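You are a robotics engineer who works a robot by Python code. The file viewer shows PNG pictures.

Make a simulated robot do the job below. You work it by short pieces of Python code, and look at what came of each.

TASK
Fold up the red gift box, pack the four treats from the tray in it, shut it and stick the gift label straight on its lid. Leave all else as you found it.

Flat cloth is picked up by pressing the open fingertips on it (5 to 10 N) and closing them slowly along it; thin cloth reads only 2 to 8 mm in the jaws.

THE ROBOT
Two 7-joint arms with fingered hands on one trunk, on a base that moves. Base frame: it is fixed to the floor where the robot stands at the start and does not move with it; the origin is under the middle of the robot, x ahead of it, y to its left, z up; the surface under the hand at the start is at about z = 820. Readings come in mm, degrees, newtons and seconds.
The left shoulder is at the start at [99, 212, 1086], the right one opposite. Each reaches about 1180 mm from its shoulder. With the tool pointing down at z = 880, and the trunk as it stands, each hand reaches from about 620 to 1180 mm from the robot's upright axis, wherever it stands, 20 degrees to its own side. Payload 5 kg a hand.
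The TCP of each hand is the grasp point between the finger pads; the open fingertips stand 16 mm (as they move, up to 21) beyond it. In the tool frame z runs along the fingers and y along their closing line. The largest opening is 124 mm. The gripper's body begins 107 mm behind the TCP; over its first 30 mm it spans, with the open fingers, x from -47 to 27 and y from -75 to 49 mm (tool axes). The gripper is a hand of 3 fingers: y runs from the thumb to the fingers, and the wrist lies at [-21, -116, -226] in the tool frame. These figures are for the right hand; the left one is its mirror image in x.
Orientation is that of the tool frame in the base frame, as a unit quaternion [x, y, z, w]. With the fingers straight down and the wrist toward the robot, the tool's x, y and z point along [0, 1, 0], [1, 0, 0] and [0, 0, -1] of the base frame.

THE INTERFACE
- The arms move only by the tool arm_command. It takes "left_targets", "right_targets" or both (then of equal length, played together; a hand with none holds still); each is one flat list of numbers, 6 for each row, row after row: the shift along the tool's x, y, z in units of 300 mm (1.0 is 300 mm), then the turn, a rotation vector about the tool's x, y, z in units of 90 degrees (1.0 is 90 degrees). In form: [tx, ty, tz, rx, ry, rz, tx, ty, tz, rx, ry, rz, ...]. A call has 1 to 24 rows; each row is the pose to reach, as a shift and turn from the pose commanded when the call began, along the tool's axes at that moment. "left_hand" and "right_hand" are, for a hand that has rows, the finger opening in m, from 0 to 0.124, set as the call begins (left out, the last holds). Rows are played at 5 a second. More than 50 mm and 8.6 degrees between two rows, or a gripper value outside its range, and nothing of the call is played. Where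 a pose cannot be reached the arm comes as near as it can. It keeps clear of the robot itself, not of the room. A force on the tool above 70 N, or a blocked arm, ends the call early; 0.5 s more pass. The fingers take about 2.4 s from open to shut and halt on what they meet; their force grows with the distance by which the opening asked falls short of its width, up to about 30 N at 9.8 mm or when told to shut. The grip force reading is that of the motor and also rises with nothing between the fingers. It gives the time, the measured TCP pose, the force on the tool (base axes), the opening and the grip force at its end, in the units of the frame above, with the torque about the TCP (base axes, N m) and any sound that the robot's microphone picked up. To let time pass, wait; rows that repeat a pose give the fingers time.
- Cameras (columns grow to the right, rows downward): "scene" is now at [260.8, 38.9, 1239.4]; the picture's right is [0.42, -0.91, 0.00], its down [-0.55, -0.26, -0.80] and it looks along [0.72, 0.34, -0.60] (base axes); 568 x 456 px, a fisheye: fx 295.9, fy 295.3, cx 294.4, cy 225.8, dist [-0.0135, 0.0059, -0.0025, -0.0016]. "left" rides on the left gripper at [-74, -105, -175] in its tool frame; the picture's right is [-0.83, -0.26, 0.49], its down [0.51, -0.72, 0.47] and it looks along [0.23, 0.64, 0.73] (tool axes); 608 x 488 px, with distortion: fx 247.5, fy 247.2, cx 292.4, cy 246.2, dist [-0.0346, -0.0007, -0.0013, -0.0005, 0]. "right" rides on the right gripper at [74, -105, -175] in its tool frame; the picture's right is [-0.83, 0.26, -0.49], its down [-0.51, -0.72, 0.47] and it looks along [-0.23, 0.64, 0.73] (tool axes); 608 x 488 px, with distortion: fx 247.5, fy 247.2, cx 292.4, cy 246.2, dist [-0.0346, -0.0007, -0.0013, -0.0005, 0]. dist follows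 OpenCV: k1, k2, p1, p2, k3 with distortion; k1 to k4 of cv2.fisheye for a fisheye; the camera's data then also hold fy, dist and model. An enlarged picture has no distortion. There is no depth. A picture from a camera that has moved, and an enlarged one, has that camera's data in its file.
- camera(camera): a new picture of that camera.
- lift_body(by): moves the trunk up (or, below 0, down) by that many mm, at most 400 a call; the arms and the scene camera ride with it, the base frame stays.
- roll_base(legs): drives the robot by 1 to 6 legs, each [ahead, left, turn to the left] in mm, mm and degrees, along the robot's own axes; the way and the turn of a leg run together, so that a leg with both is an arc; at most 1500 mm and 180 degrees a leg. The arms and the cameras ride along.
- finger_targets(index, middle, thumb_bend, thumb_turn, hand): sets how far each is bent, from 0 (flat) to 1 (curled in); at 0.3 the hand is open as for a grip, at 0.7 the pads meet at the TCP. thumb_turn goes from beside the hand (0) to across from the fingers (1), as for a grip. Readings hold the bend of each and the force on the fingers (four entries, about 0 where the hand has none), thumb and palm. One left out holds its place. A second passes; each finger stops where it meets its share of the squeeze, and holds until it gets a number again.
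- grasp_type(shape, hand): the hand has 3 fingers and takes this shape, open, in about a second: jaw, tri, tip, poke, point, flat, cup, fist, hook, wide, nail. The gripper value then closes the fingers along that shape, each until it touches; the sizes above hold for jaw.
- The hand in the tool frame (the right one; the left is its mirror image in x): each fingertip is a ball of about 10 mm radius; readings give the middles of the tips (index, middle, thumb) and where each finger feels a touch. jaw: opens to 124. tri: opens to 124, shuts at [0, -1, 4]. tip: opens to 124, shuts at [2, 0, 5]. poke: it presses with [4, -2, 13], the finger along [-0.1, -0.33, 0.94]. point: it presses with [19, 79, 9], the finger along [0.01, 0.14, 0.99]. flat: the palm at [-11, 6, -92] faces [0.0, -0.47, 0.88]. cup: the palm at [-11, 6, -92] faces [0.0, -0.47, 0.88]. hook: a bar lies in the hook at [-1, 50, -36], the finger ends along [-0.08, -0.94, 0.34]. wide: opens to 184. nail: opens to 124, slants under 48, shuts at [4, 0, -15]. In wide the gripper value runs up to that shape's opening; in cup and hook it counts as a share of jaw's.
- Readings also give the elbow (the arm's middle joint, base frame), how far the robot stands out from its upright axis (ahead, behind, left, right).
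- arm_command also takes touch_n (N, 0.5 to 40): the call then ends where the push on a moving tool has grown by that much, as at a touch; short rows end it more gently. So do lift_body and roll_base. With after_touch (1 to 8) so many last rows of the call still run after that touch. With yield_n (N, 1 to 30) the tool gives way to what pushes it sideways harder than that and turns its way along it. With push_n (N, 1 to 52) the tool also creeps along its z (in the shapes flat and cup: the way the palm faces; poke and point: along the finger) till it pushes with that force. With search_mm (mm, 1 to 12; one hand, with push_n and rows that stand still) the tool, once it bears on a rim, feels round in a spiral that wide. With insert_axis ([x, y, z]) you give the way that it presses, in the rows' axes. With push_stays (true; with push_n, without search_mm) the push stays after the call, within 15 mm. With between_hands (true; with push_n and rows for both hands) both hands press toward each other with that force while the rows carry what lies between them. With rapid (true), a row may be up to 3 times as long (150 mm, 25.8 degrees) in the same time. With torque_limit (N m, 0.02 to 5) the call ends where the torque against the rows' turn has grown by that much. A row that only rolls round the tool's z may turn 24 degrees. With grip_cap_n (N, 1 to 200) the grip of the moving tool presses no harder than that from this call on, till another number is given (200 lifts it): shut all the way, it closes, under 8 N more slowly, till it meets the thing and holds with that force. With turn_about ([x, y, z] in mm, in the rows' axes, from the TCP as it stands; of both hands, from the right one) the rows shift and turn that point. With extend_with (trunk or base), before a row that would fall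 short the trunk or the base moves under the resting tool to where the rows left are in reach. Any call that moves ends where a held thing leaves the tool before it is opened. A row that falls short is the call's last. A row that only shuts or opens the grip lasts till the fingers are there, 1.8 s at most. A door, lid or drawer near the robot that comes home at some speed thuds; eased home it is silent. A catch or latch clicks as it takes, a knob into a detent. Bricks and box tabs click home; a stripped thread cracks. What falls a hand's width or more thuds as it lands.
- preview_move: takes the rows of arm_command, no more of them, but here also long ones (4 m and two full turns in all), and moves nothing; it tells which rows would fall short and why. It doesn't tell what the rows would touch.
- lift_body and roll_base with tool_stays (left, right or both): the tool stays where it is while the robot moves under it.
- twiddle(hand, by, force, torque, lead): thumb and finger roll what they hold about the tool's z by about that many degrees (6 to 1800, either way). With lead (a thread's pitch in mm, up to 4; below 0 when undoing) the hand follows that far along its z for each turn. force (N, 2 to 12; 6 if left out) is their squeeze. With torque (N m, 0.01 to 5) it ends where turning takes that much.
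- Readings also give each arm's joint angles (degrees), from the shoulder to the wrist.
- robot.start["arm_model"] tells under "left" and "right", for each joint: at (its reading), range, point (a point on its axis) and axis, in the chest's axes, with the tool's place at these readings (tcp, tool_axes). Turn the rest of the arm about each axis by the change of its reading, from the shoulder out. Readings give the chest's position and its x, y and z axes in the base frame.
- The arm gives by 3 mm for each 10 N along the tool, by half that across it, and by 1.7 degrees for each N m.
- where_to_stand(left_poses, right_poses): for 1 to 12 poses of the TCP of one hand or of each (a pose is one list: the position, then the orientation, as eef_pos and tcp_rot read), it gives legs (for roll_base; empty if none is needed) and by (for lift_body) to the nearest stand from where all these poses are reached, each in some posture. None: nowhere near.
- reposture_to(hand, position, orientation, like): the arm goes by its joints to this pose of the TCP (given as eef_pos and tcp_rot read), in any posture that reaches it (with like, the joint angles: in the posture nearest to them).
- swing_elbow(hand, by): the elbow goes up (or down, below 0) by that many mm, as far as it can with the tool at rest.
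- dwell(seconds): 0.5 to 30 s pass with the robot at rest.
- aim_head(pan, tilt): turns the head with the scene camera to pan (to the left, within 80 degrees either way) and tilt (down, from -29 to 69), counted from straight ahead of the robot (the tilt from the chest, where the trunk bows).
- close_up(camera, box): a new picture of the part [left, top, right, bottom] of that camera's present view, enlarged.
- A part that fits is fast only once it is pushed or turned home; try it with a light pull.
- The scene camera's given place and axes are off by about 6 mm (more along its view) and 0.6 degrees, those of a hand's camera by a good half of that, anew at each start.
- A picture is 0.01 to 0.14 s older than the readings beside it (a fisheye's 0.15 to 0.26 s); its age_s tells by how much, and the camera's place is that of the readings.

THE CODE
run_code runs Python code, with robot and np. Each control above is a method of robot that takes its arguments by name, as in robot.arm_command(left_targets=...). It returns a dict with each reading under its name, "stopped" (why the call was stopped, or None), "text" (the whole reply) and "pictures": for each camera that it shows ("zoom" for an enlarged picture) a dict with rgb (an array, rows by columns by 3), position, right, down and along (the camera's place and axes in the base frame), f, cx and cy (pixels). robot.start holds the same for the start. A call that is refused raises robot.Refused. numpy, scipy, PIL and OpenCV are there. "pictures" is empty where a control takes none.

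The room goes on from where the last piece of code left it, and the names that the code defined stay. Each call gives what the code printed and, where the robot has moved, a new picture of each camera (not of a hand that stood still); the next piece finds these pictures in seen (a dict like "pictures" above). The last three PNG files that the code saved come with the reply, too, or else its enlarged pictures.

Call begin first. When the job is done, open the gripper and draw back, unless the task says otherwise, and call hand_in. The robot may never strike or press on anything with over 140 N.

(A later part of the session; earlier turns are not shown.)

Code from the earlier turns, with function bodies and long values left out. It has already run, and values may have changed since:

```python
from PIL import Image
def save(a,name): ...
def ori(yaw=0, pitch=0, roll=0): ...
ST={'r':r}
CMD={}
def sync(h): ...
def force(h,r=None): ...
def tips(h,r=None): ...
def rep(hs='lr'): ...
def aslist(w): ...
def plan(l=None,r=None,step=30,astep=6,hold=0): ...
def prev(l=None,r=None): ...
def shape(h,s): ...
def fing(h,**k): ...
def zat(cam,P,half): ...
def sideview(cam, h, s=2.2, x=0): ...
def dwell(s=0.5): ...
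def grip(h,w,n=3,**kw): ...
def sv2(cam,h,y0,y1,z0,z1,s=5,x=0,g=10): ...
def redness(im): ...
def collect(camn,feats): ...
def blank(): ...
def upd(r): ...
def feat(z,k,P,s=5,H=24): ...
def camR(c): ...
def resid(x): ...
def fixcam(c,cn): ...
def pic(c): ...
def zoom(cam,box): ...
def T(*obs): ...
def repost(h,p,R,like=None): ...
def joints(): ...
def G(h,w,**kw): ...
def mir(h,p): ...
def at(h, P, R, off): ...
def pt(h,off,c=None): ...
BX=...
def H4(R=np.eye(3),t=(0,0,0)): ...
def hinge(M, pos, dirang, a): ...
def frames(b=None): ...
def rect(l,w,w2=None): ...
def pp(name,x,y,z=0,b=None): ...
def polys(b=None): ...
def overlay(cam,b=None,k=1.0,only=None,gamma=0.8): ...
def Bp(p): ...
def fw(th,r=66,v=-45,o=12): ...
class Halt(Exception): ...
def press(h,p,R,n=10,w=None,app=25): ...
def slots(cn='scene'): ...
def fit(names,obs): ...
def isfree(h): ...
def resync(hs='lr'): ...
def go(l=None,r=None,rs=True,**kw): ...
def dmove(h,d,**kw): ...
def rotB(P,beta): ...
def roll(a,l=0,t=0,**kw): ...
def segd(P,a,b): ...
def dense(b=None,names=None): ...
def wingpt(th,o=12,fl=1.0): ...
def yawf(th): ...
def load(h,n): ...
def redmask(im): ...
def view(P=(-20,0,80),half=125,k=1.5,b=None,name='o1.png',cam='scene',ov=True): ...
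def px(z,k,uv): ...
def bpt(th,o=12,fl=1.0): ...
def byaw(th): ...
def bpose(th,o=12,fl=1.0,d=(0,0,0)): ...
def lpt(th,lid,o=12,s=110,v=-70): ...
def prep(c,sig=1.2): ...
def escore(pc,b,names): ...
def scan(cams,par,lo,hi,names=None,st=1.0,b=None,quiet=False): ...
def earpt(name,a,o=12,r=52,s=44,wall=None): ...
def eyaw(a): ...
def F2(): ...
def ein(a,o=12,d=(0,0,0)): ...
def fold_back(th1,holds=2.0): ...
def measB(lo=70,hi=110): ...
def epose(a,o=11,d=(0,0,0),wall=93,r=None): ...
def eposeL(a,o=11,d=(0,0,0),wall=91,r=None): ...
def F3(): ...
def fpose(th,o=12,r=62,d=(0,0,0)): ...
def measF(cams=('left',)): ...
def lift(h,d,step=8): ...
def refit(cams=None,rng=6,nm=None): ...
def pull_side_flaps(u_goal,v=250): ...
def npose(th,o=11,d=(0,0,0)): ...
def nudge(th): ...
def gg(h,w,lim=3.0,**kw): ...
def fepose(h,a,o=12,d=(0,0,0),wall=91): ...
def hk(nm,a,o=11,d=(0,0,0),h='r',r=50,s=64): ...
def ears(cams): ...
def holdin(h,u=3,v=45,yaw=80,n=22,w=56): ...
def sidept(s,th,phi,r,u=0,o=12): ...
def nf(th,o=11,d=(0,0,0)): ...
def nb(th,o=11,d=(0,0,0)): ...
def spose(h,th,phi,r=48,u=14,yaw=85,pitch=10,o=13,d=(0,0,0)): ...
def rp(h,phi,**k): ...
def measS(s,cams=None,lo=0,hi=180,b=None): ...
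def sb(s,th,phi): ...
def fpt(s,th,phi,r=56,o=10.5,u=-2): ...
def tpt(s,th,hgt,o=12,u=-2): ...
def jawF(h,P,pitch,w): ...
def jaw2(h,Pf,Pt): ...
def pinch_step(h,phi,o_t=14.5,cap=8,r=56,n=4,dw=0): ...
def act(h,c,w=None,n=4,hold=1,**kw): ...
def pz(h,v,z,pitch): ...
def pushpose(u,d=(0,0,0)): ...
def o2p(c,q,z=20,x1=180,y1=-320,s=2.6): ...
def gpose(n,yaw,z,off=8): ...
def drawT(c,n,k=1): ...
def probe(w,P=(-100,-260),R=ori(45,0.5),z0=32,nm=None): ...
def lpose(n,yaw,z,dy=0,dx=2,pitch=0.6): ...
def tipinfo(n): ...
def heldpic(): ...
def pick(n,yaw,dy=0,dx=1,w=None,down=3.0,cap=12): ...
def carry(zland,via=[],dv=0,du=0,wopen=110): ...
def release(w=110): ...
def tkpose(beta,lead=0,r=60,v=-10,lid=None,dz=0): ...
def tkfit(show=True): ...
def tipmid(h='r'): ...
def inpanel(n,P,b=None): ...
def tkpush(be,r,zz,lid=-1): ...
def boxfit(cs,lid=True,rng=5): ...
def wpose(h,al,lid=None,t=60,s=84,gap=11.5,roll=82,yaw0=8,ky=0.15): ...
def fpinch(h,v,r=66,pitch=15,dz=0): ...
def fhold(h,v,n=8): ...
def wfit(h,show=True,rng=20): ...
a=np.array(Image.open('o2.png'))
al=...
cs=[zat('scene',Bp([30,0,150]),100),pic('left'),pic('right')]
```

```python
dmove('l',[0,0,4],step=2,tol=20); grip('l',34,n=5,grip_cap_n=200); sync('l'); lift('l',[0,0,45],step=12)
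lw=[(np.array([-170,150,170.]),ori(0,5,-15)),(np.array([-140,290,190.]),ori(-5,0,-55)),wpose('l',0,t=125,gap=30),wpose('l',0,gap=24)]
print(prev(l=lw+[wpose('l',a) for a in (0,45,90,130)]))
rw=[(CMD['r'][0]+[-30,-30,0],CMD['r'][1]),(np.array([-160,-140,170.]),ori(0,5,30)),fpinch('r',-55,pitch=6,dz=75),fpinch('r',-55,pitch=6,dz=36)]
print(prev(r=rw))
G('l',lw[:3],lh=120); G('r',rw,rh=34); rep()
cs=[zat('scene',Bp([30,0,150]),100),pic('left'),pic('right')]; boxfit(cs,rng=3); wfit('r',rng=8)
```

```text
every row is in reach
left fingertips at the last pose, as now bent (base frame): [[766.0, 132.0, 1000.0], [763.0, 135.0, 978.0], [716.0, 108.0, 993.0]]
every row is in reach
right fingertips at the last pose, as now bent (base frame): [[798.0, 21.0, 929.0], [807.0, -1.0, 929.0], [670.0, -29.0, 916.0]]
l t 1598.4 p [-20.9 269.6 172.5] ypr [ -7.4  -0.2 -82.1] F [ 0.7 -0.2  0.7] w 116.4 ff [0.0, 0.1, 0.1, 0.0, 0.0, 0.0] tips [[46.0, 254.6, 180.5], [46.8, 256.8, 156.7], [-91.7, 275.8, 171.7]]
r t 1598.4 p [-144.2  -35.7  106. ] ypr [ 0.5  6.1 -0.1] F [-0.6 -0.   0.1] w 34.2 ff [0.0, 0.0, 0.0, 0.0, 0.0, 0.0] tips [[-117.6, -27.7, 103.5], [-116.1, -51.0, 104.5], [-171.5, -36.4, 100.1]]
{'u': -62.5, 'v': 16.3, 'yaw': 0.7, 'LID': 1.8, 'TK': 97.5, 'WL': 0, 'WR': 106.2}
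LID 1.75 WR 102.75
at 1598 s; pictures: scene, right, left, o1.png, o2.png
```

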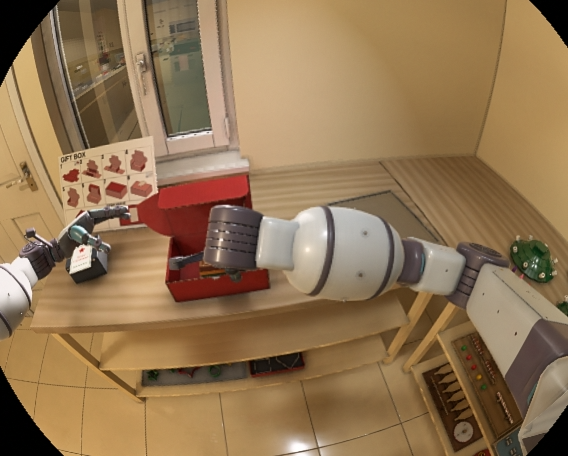

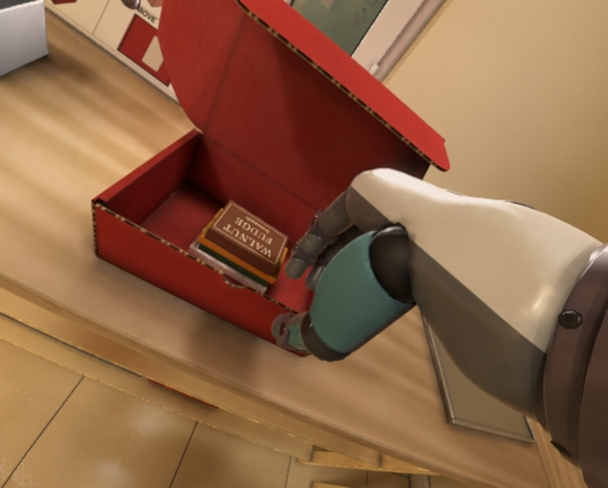

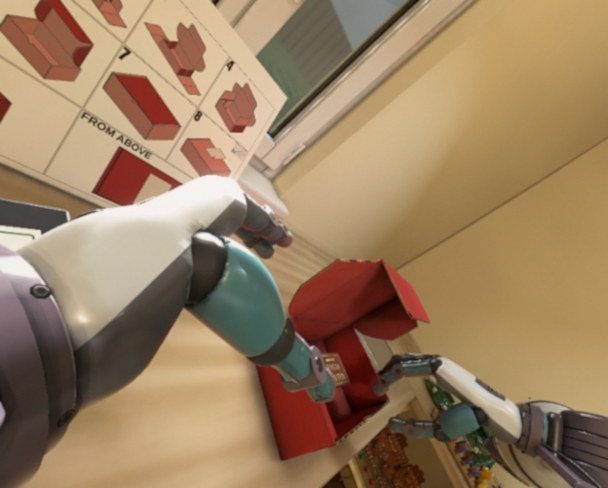

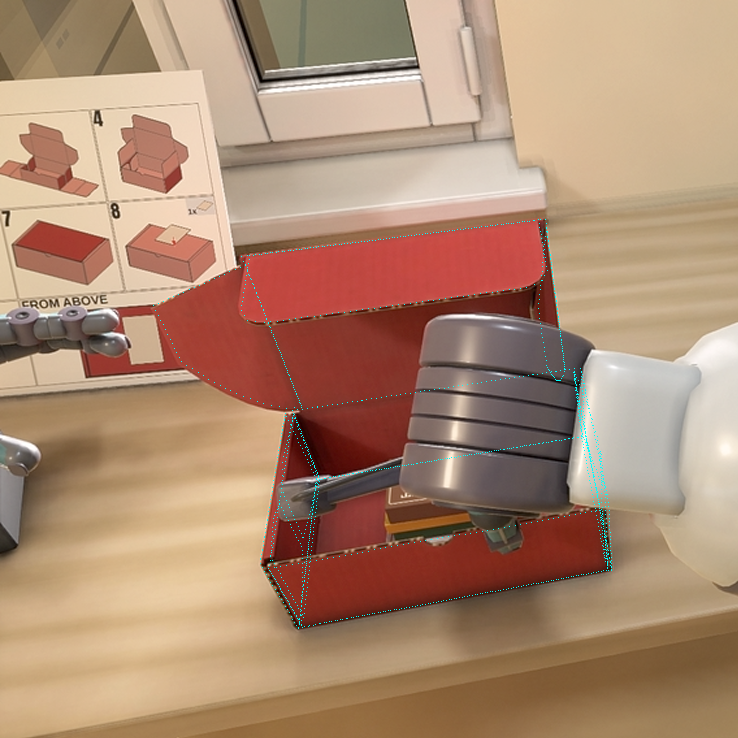

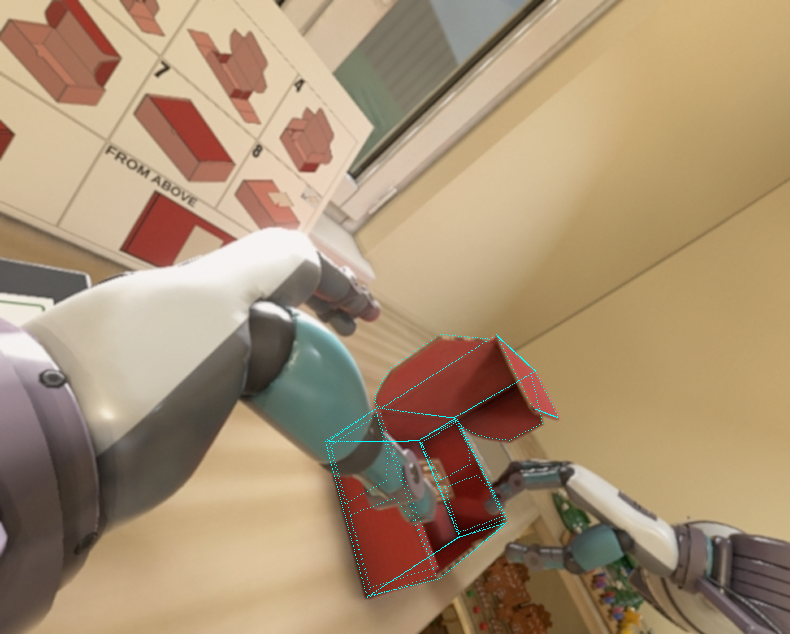

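```python
fhold('r',-55,n=10)
G('l',wpose('l',0,gap=24,s=80),step=15)
for al,lid in ((15,6),(30,10),(45,11),(55,10),(68,8),(80,5),(92,3)):
    res=G('l',wpose('l',al,lid=lid,s=80,t=58),rs=False,step=6,hold=2,tol=20); print(al,ST['r'].get('left_mean force'),ST['r']['left_finger forces'][:2])
    if np.linalg.norm(force('l'))>6: break
BX['WL']=al; BX['LID']=8; cs=[zat('scene',Bp([30,0,150]),100),pic('left'),pic('right')]; boxfit(cs,rng=4); wfit('l',rng=12); print([inpanel('WL',t).round(1) for t in tips('l')])
```

```text
[0.0, 0.0, 0.0, 0.0, 0.0, 0.1] [-0.8 -0.8  0.5]
r t 1604.1 p [-144.6  -37.3   67.6] ypr [0.5 6.3 0.2] F [ 0.1 -0.3 -0.5] w 0.0 ff [14.9, 7.1, 0.0, 0.0, 21.5, 0.0] tips [[-138.1, -31.0, 62.9], [-136.9, -52.5, 63.4], [-156.3, -36.6, 63.8]]
[0.23, 2.4, 3.8]
[0.06, 0.4, 7.47]
[0.48, -0.12, 11.34]
15 [0.59, 0.84, -0.57] [0.6, 0.6]
30 [1.52, 1.67, -0.15] [2.4, 0.0]
45 [1.22, 1.39, -0.41] [1.8, 0.1]
55 [1.37, 1.83, -0.36] [1.7, 0.1]
68 [1.6, 1.96, -0.86] [2.3, 0.0]
80 [0.72, 2.34, -0.85] [2.0, 0.0]
92 [0.2, 2.21, -0.13] [2.0, 0.0]
{'u': -64.2, 'v': 15.6, 'yaw': 0.5, 'LID': 9.2, 'TK': 97.8, 'WL': 92, 'WR': 102.8}
LID 9.25 WL 91.75
[array([ 58.3, -97.8,  -8. ]), array([ 51.3, -73.9, -13.4]), array([ 189.2, -106.3,   -3.1])]
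at 1619 s; pictures: scene, right, left, o1.png, o2.png
```

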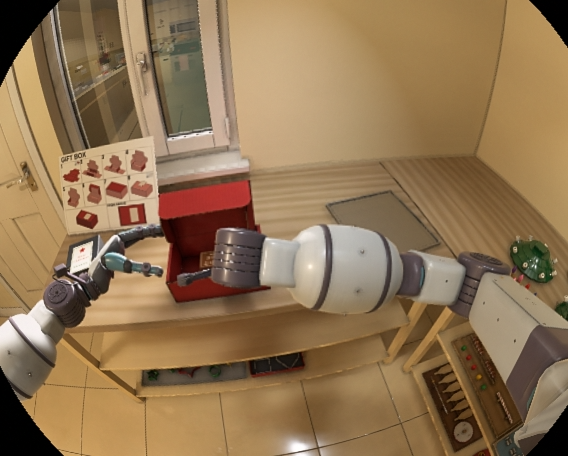

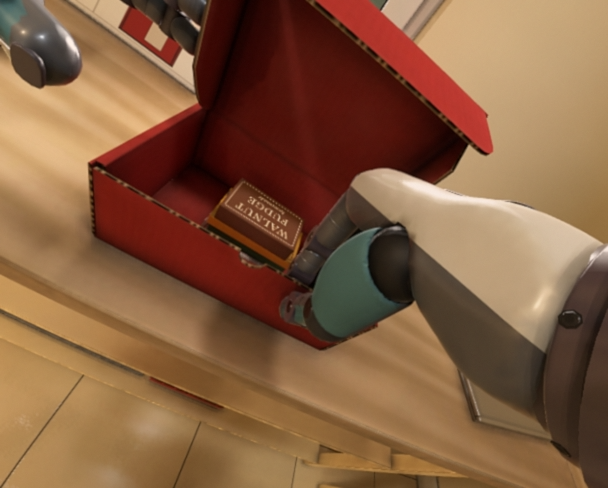

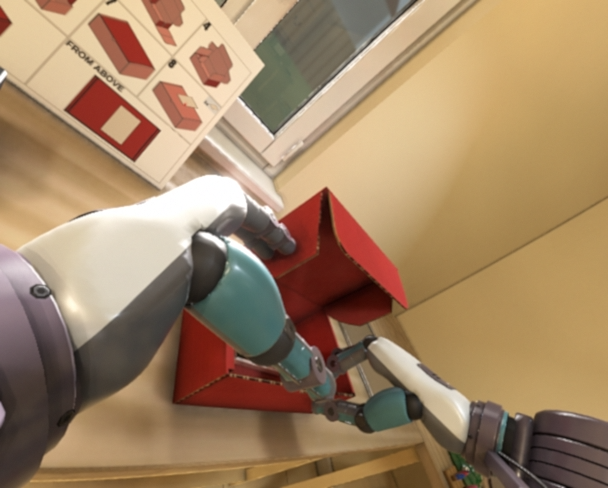

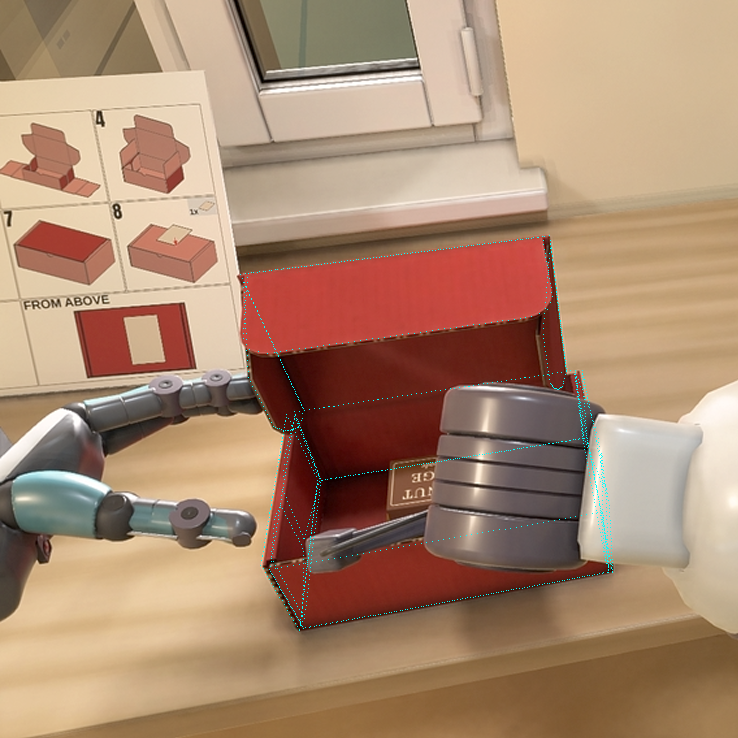

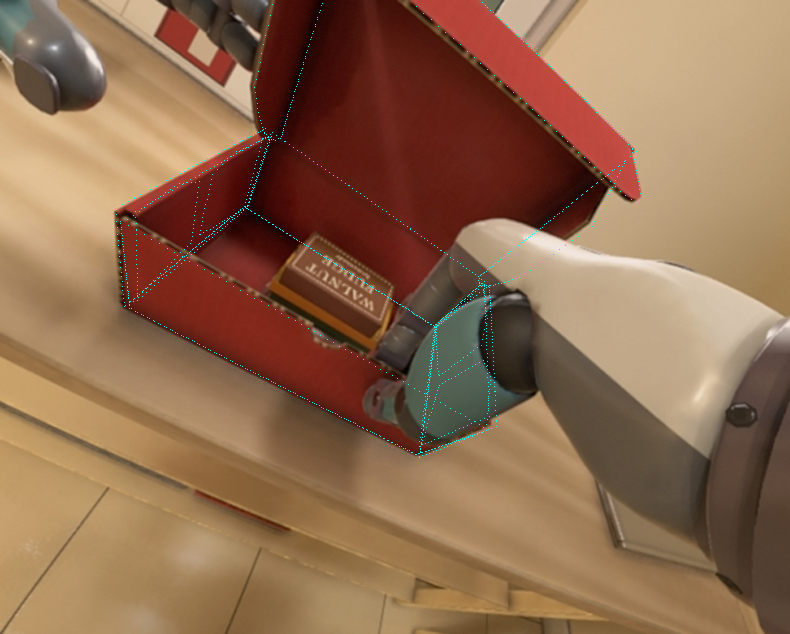

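```python
for al,lid in ((104,4),(116,2),(128,0),(136,-2)):
    res=G('l',wpose('l',al,lid=lid,s=80,t=56,ky=0.1),rs=False,step=6,hold=2,tol=20); print(al,ST['r'].get('left_mean force'),ST['r']['left_finger forces'][:2])
    if np.linalg.norm(force('l'))>6: break
dwell(2.5); BX['WL']=132; BX['LID']=0; wfit('l',rng=12,show=False)
G('l',[wpose('l',110,lid=2,t=56,s=80,ky=0.1),wpose('l',90,lid=3,t=56,s=80),wpose('l',90,lid=3,gap=45)],rs=False,step=8); dwell(0.5)
BX['WL']=104; BX['LID']=5
cs=[zat('scene',Bp([30,0,150]),100),pic('left'),pic('right')]; boxfit(cs,rng=3); wfit('r',rng=8,show=False); wfit('l',rng=12)
```

```text
104 [-0.6, 1.41, 0.01] [1.4, 0.0]
116 [-1.03, 0.83, 0.62] [1.4, 0.0]
128 [-1.33, 1.34, 0.27] [1.6, 0.2]
136 [-1.34, 1.32, 0.15] [2.0, 0.0]
LID -4.5 WL 134.75
{'u': -64.5, 'v': 15.6, 'yaw': 0.7, 'LID': -1.2, 'TK': 99.0, 'WL': 104, 'WR': 102.8}
LID -1.25 WR 104.5
LID -1.25 WL 106.0
at 1630 s; pictures: scene, left, o1.png, o2.png
```

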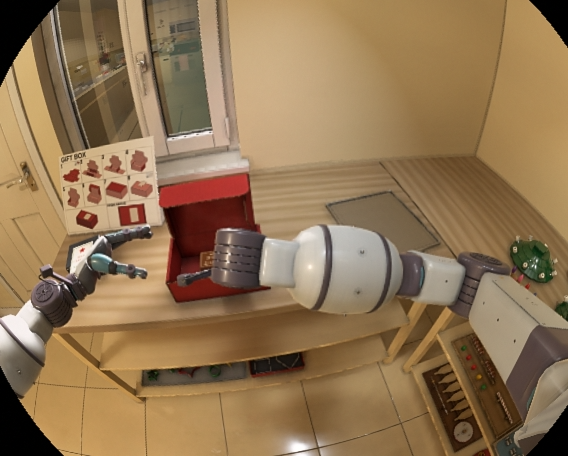

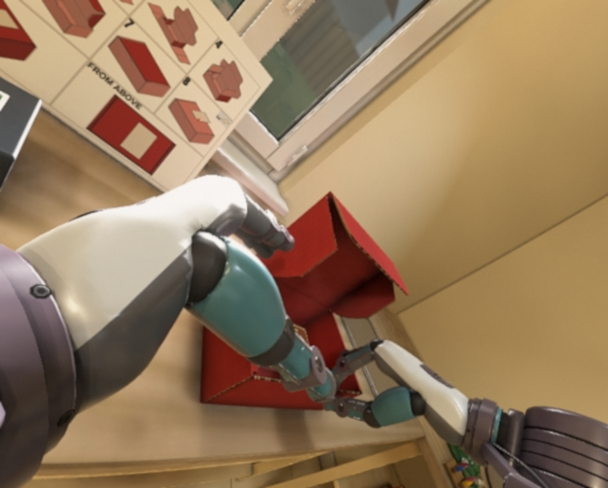

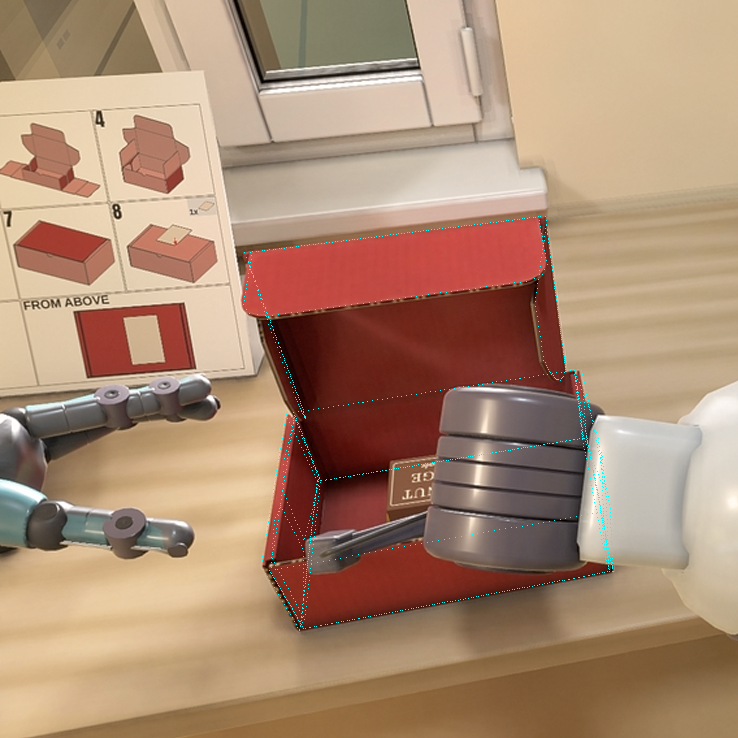

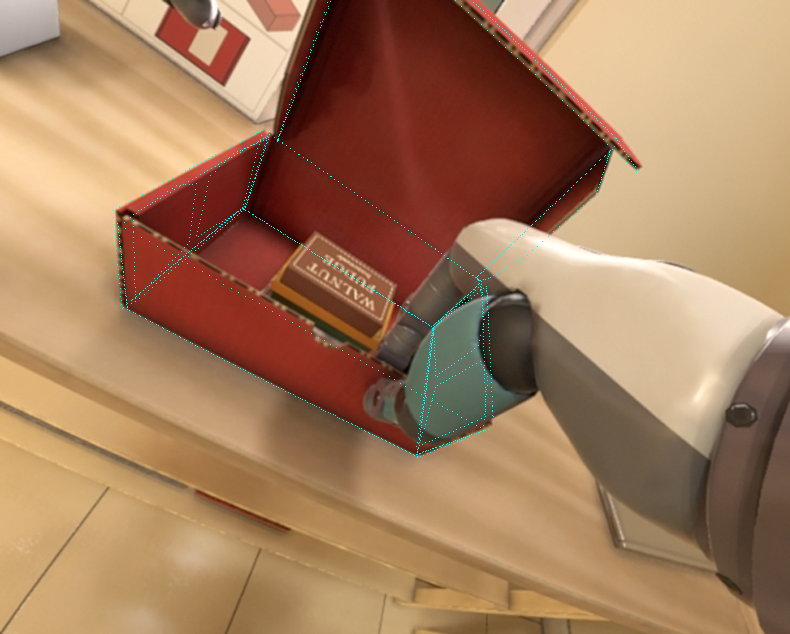

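```python
dmove('r',[0,0,6],step=2,tol=20); grip('r',34,n=5,grip_cap_n=200); sync('r'); lift('r',[0,0,42],step=14)
IT=np.array([8,10,5.]); FM2=np.array([-4,10,5.])
def lpush(lid,s=141,v=25,gap=11.4):
    roll=-15*max(0,1-lid/60); R=ori(BX['yaw']-88,0.5,roll)
    return at('l',pp('LID',s,v,-gap,dict(BX,LID=lid)),R,IT)
def rfront(z,v=-50,gap=13.5,pitch=60):
    return at('r',pp('F',z,-v,-gap),ori(BX['yaw'],pitch),FM2)
rw=[(CMD['r'][0]+[-60,0,5],ori(0,25)),rfront(65,gap=45),rfront(55,gap=25)]
lw=[(np.array([-70,260,230.]),ori(-20,0,-55)),(np.array([0,200,285.]),ori(-60,0,-25)),(lpush(-1,gap=30)[0]+[0,0,55],lpush(-1)[1]),lpush(-1,gap=25)]
print(prev(r=rw)); print(prev(l=lw+[lpush(a) for a in (0,30,60,90)]))
G('r',rw,rh=0); G('l',lw[:3],lh=0); G('l',lw[3],step=12); gg('r',rfront(55),lim=2); rep()
cs=[zat('scene',Bp([30,0,150]),100),pic('left'),pic('right')]; boxfit(cs,rng=3); wfit('r',rng=8,show=False); wfit('l',rng=8)
```

```text
every row is in reach
right fingertips at the last pose, as now bent (base frame): [[714.0, -2.0, 888.0], [722.0, -24.0, 888.0], [690.0, -18.0, 842.0]]
every row is in reach
left fingertips at the last pose, as now bent (base frame): [[753.0, 19.0, 921.0], [778.0, 21.0, 922.0], [715.0, 148.0, 922.0]]
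   [0.0, 0.1, 0.0, 0.0, 0.0, 0.0] [0.3 0.  0.9]
l t 1647.1 p [ 59.2  49.8 225.8] ypr [-87.5   0.8 -15.3] F [-0.1  0.   0. ] w 17.8 ff [0.0, 0.0, 0.0, 0.0, 0.0, 0.1] tips [[52.2, -2.4, 223.8], [74.0, 44.4, 217.3], [58.2, 56.9, 222.3]]
r t 1647.1 p [-170.7  -31.4   48.2] ypr [ 0.6 59.7  0.3] F [0.3 0.  0.9] w 0.0 ff [0.0, 0.1, 0.0, 0.0, 0.0, 0.0] tips [[-164.1, -23.1, 50.9], [-166.9, -46.9, 47.7], [-172.4, -32.2, 41.3]]
{'u': -63.2, 'v': 14.8, 'yaw': 1.3, 'LID': 0.0, 'TK': 97.5, 'WL': 106.0, 'WR': 104.5}
LID 0.0 WR 103.75
LID 0.0 WL 99.25
at 1650 s; pictures: scene, right, left, o1.png, o2.png
```

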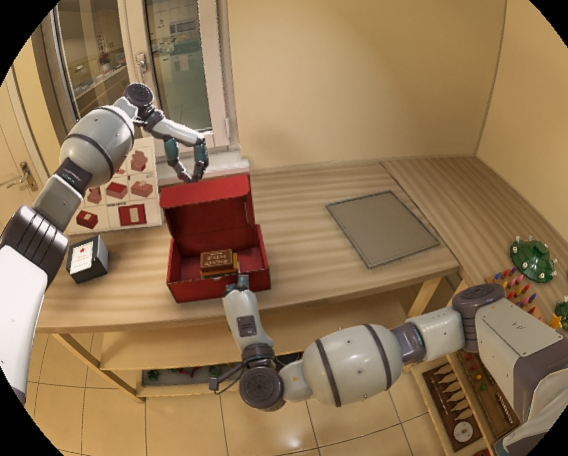

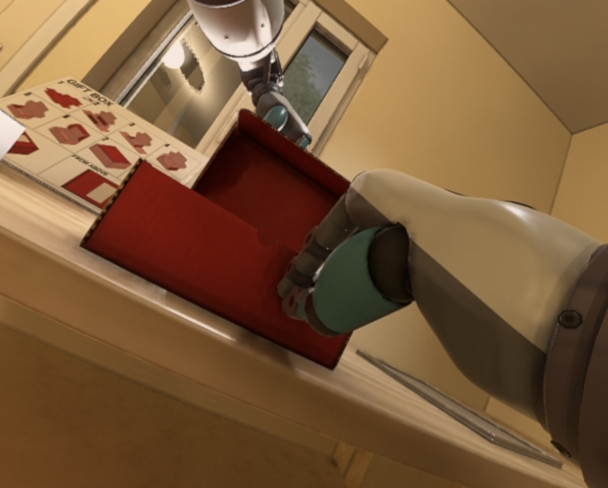

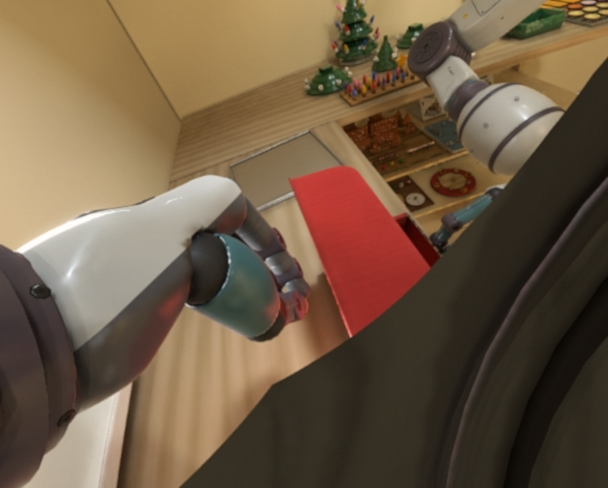

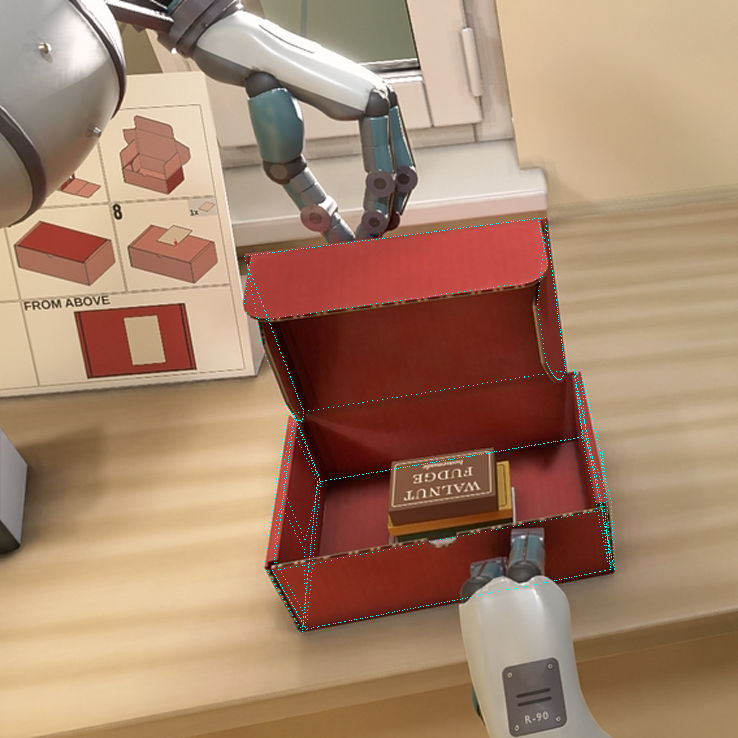

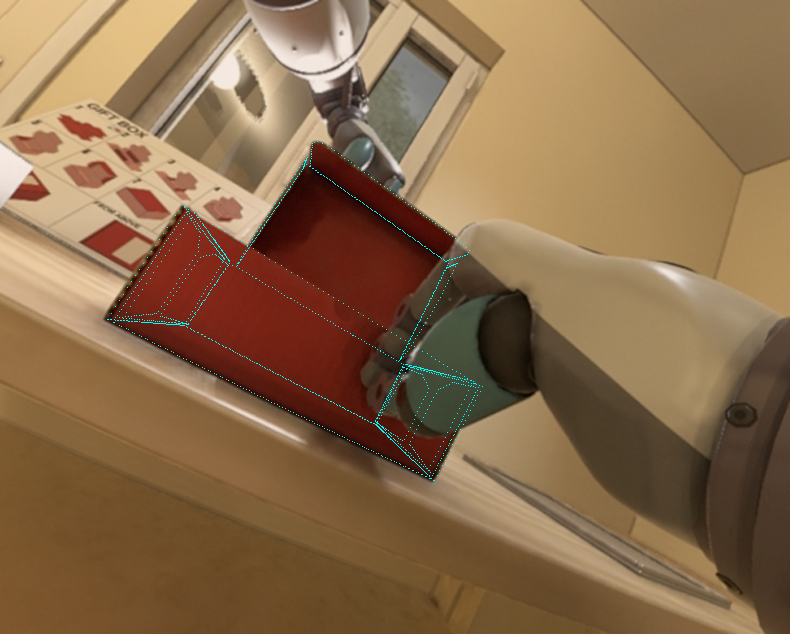

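```python
dwell(0.6); rep('l'); print(ST['r']['left_bend'])
if ST['r']['left_gripper_width']>4: grip('l',0,n=5); rep('l'); print(ST['r']['left_bend'])
assert ST['r']['left_gripper_width']<4
for lid in (10,20,30,40,48):
    res=G('l',lpush(lid,s=141),rs=False,step=8,hold=2,tol=20); print(lid,ST['r'].get('left_mean force'),ST['r']['left_finger forces'],ST['r']['right_finger forces'][:2])
    if np.linalg.norm(force('l'))>5: break
BX['LID']=lid
cs=[zat('scene',Bp([0,0,110]),85),pic('right')]; boxfit(cs,rng=3)
save(overlay(cs[0],k=1.3),'o1.png'); save(overlay(cs[1],k=1.3),'o2.png')
```

```text
l t 1652.8 p [ 59.2  49.9 225.7] ypr [-87.5   0.8 -15.3] F [-0.4  0.2 -0.1] w 0.1 ff [0.0, 0.0, 0.0, 0.0, 0.1, 0.1] tips [[48.5, 44.7, 224.8], [73.0, 50.2, 219.4], [58.3, 55.4, 224.9]]
[0.71, 0.72, 0.7, 1.0]
10 [0.29, -0.27, 0.02] [0.0, 0.0, 0.1, 0.0, 0.0, 0.1] [0.0, 0.0]
20 [1.12, 0.11, 0.92] [0.1, 0.1, 0.0, 0.0, 0.0, 0.0] [0.1, 0.1]
30 [1.91, 0.12, 1.02] [0.0, 0.1, 0.0, 0.0, 0.1, 0.0] [0.0, 0.0]
40 [1.95, 0.97, 0.69] [0.2, 0.0, 0.0, 0.0, 0.0, 0.1] [0.1, 0.1]
48 [1.38, -0.56, 1.6] [0.0, 0.0, 0.1, 0.0, 0.0, 0.0] [0.0, 0.0]
{'u': -70.0, 'v': 14.6, 'yaw': 1.7, 'LID': 45.8, 'TK': 91.2, 'WL': 99.2, 'WR': 103.8}
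at 1660 s; pictures: scene, left, o1.png, o2.png
```

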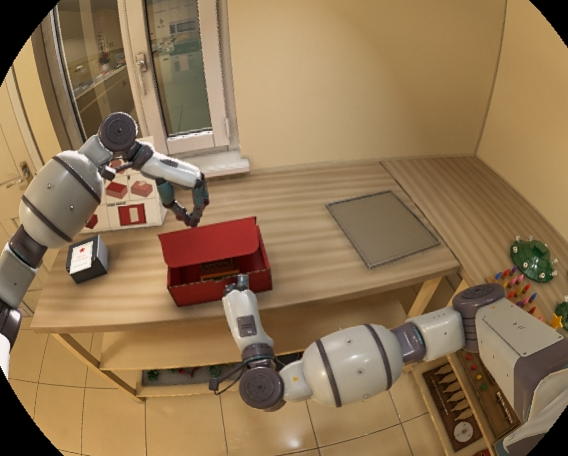

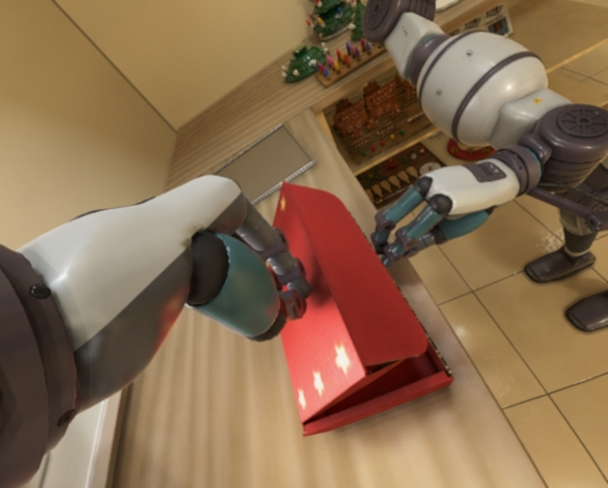

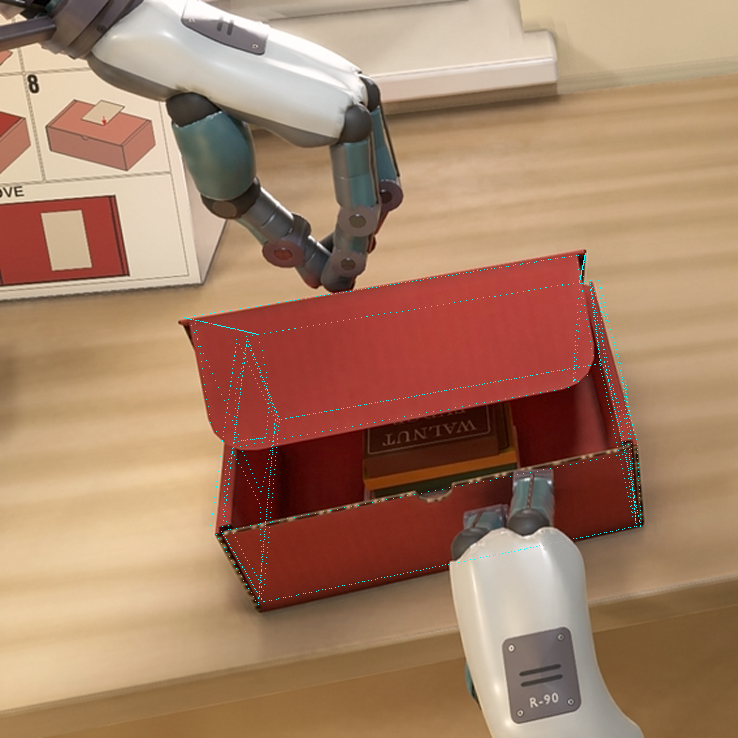

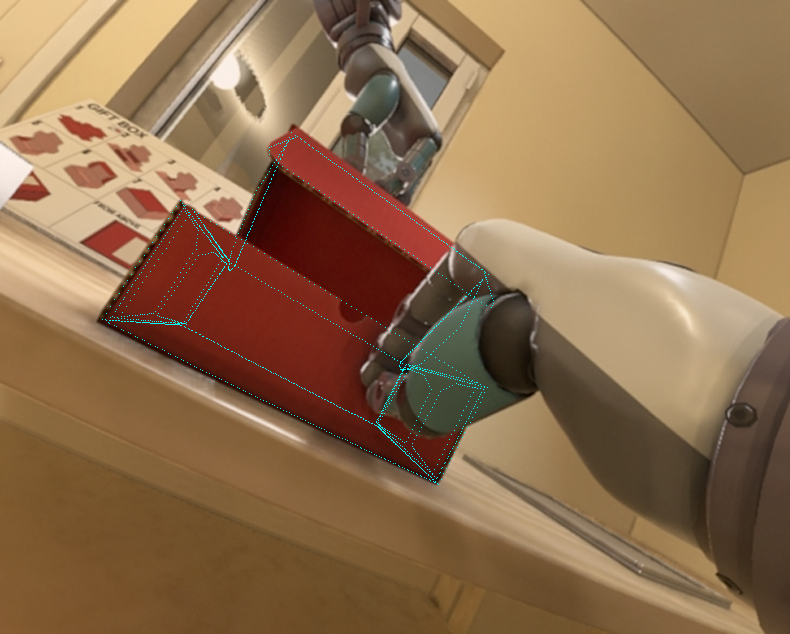

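```python
cs=[zat('scene',Bp([0,0,110]),85),pic('right'),pic('left')]
BX['u']=-72; BX['yaw']=2.5; BX['v']=16; BX['TK']=97
boxfit(cs,rng=4); boxfit(cs,rng=2); scan(cs,'F',82,92,names=['F'],st=0.5)
tip=pp('TK',76,0,-1.2); hg=pp('LID',0,0,0); fw=pp('F',82,0,1.2)
print('tip',tip.round(1),'R tip',np.linalg.norm(tip-hg).round(1),'R wall',np.linalg.norm(fw-hg).round(1),fw.round(1)); print([inpanel('LID',t).round(1) for t in tips('l')])
zl=zoom('left',[260,160,480,440])
save(overlay(cs[0],k=1.3),'o1.png'); save(overlay(cs[1],k=1.3),'o2.png'); save(overlay(zl,k=1.5),'o3.png')
```

```text
{'u': -71.8, 'v': 18.2, 'yaw': 2.7, 'LID': 45.5, 'TK': 92.5, 'WL': 99.2, 'WR': 103.8}
{'u': -71.8, 'v': 18.2, 'yaw': 2.7, 'LID': 45.5, 'TK': 92.2, 'WL': 99.2, 'WR': 103.8}
F 88.4 score 0.301 median 0.262
tip [-148.9   14.7  143.2] R tip 170.6 R wall 163.4 [-152.3   14.5   83.1]
[array([138.2,  27.4, -10.5]), array([120.4,  31.3, -28.3]), array([133. ,  37. , -19.2])]
at 1664 s; pictures: o1.png, o2.png, o3.png
```

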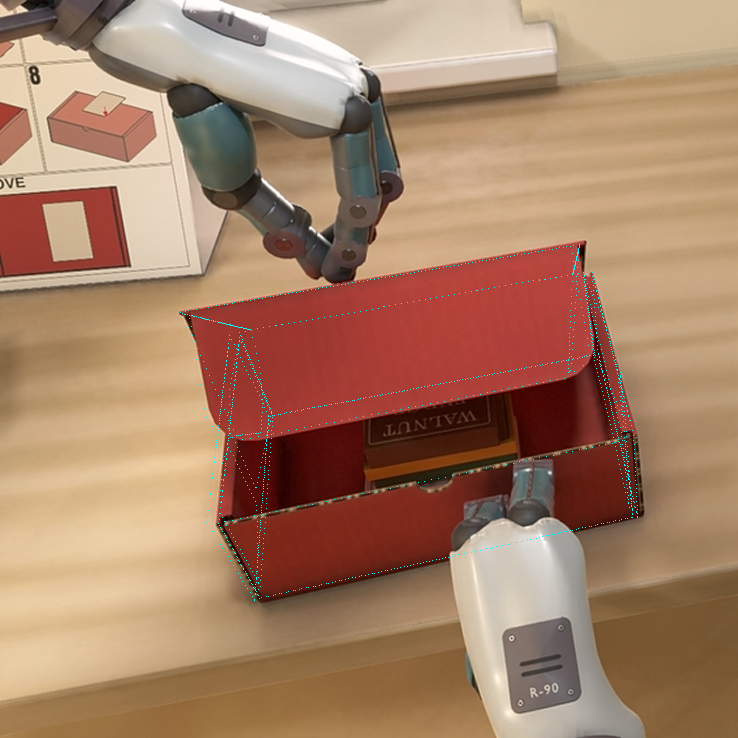

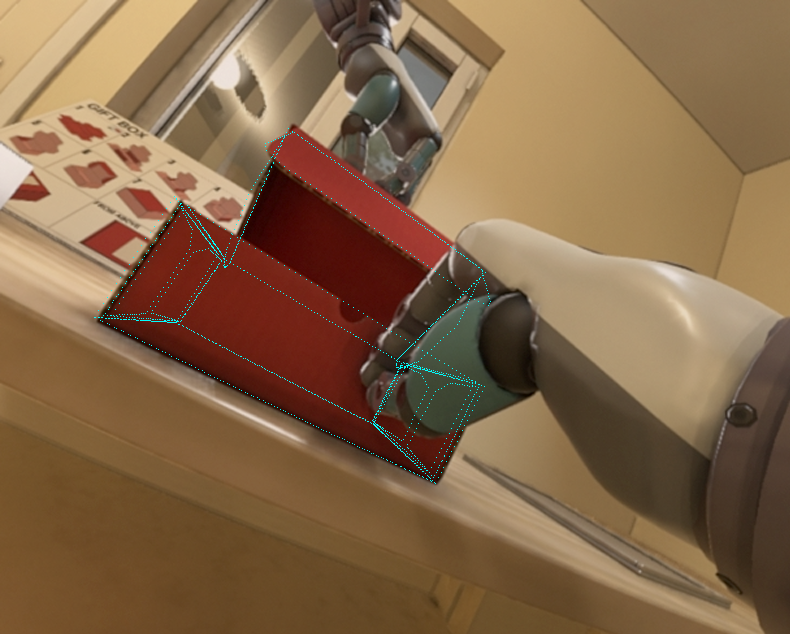

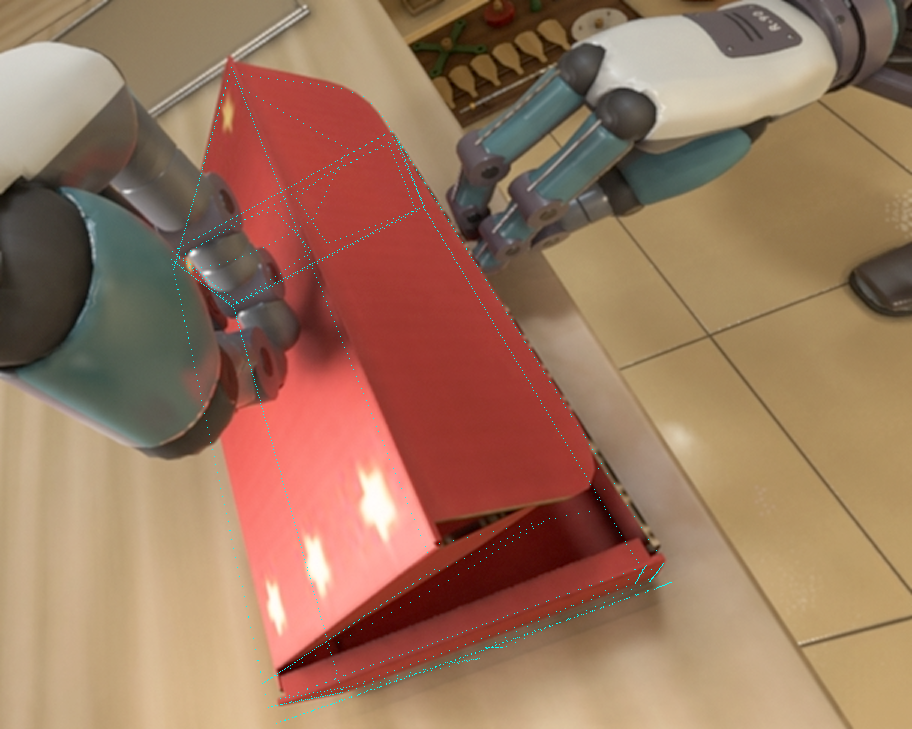

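```python
BX['v']=14.5; BX['F']=87
for lid in (54,60):
    res=G('l',lpush(lid,s=139,v=28),rs=False,step=6,hold=2,tol=20); print(lid,ST['r'].get('left_mean force'),ST['r']['right_finger forces'][:2])
BX['LID']=60; BX['TK']=93
cs=[zat('scene',Bp([0,0,90]),75),pic('right'),pic('left')]
boxfit(cs,rng=2)
tip=pp('TK',76,0,-1.2); hg=pp('LID',0,0,0); fw=pp('F',82,0,1.2)
print('tip',tip.round(1),'R tip',np.linalg.norm(tip-hg).round(1),'R wall',np.linalg.norm(fw-hg).round(1),fw.round(1)); print([inpanel('LID',t).round(1) for t in tips('l')])
zl=zoom('left',[260,160,480,440])
save(overlay(cs[0],k=1.3),'o1.png'); save(overlay(cs[1],k=1.3),'o2.png'); save(overlay(zl,k=1.5),'o3.png')
```

```text
54 [0.53, -0.04, 0.89] [0.0, 0.0]
60 [1.09, 0.48, 0.88] [0.1, 0.1]
{'u': -74.5, 'v': 16.0, 'yaw': 2.7, 'LID': 60.2, 'TK': 94.0, 'WL': 99.2, 'WR': 103.8}
tip [-159.4   12.    99.4] R tip 168.5 R wall 165.4 [-157.    12.1   83.1]
[array([141. ,  32.2, -13.1]), array([120. ,  36.7, -26.8]), array([134.3,  42. , -20.4])]
at 1671 s; pictures: scene, left, o1.png, o2.png, o3.png
```

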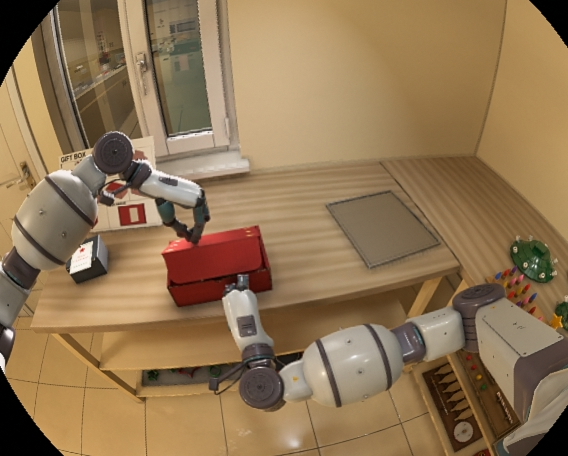

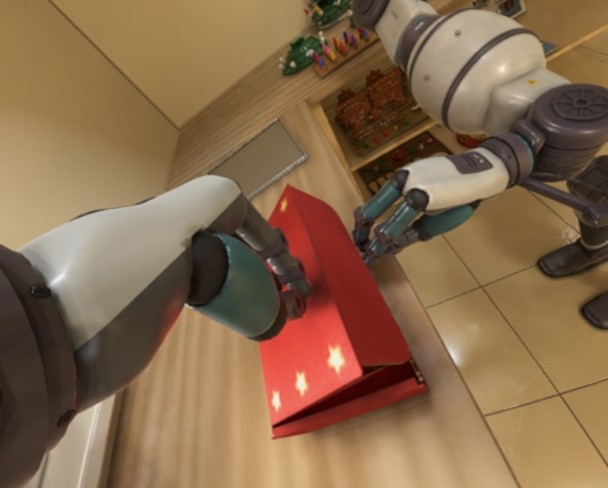

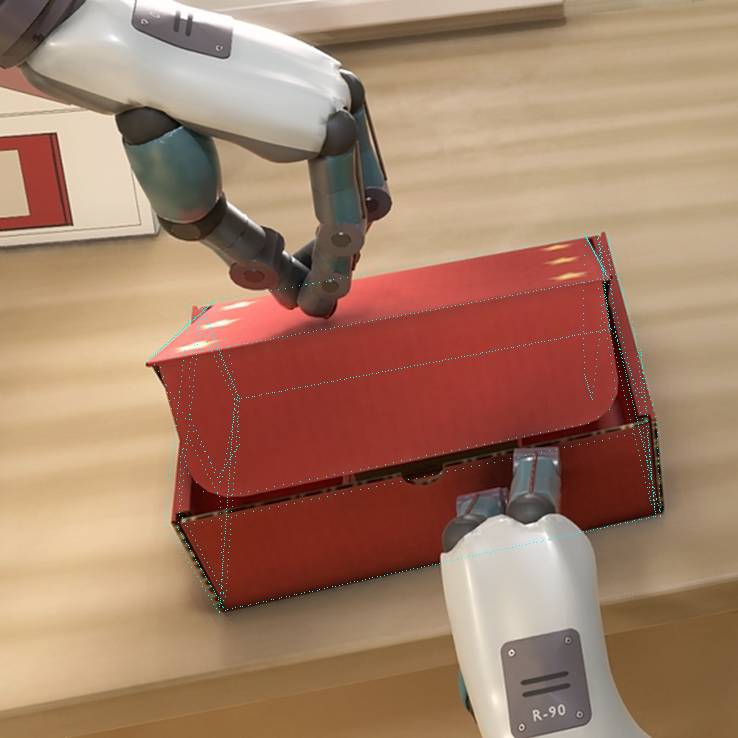

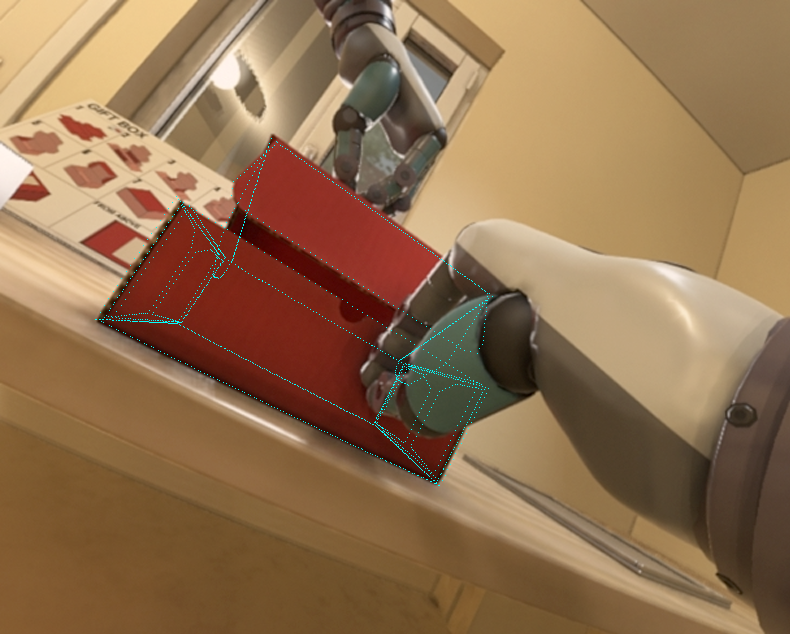

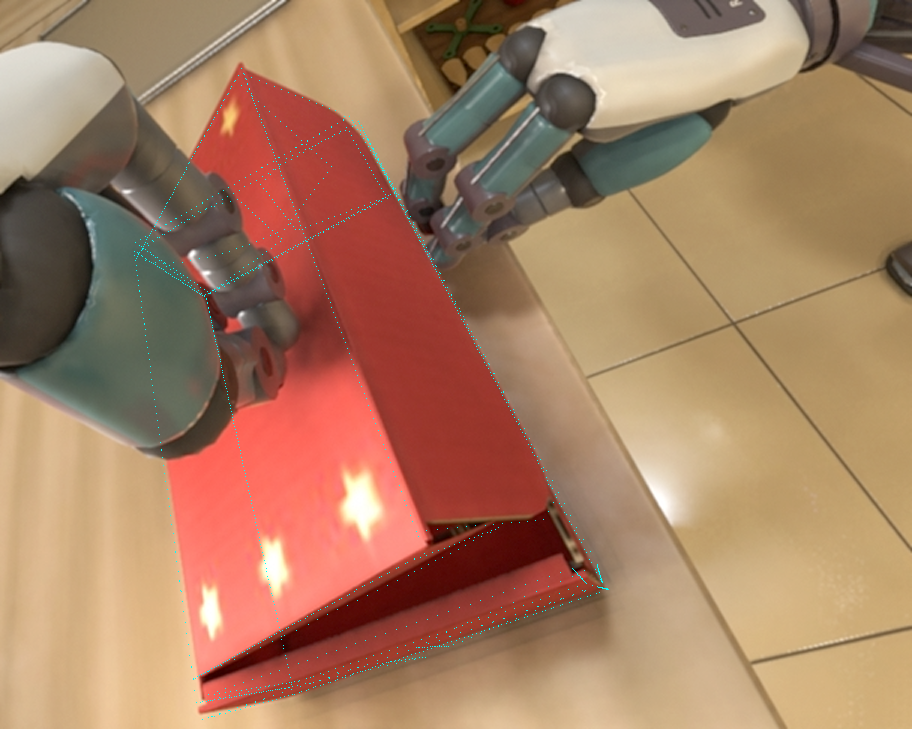

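```python
print(np.array(ST['r']['right_fingertips']))
FM3=np.array(ST['r']['right_fingertips'])[:2].mean(0)
def rtuck(be,lid,r=52,v=-42,gap=11.5):
    return at('r',pp('TK',r,v,-gap,dict(BX,TK=be,LID=lid)),ori(BX['yaw'],55),FM3)
print(rtuck(94,60)[0],rtuck(105,60)[0],rtuck(105,70,r=30)[0])
p0,R=CMD['r']
G('r',[(p0+[-14,0,0],R),(np.array([p0[0]-14,p0[1],110]),R),rtuck(94,60,gap=20)],step=14)
for be in (96,101,106):
    res=G('r',rtuck(be,60),rs=False,step=3,hold=2,tol=20); print(be,ST['r'].get('right_mean force'),ST['r']['right_finger forces'])
BX['TK']=104
cs=[zat('scene',Bp([0,0,90]),75),pic('right'),pic('left')]
boxfit(cs,rng=3)
tip=pp('TK',76,0,-1.2); hg=pp('LID',0,0,0); fw=pp('F',82,0,1.2)
print('tip',tip.round(1),'R tip',np.linalg.norm(tip-hg).round(1),'R wall',np.linalg.norm(fw-hg).round(1),fw.round(1))
zl=zoom('left',[260,160,480,440])
save(overlay(cs[0],k=1.3),'o1.png'); save(overlay(cs[1],k=1.3),'o2.png'); save(overlay(zl,k=1.5),'o3.png')
```

```text
[[  8.2   5.7   4.5]
 [-15.6   1.4   3.3]
 [ -2.4  -6.9   2.1]]
[-160.47840424  -26.39720366  125.44526885] [-152.14768774  -26.00433704  119.55760206] [-153.26863611  -26.05719962  113.55731939]
96 [-0.74, 0.08, 0.67] [0.1, 0.1, 0.1, 0.0, 0.0, 0.0]
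101 [-1.65, -0.55, 0.45] [0.1, 0.1, 0.0, 0.1, 0.0, 0.0]
106 [-1.15, -1.03, 0.56] [0.0, 0.0, 0.1, 0.0, 0.1, 0.0]
{'u': -73.5, 'v': 16.2, 'yaw': 3.2, 'LID': 60.8, 'TK': 107.8, 'WL': 99.2, 'WR': 103.8}
tip [-141.6   12.4   91.2] R tip 151.1 R wall 165.4 [-156.    11.6   83.1]
at 1680 s; pictures: scene, right, o1.png, o2.png, o3.png
```

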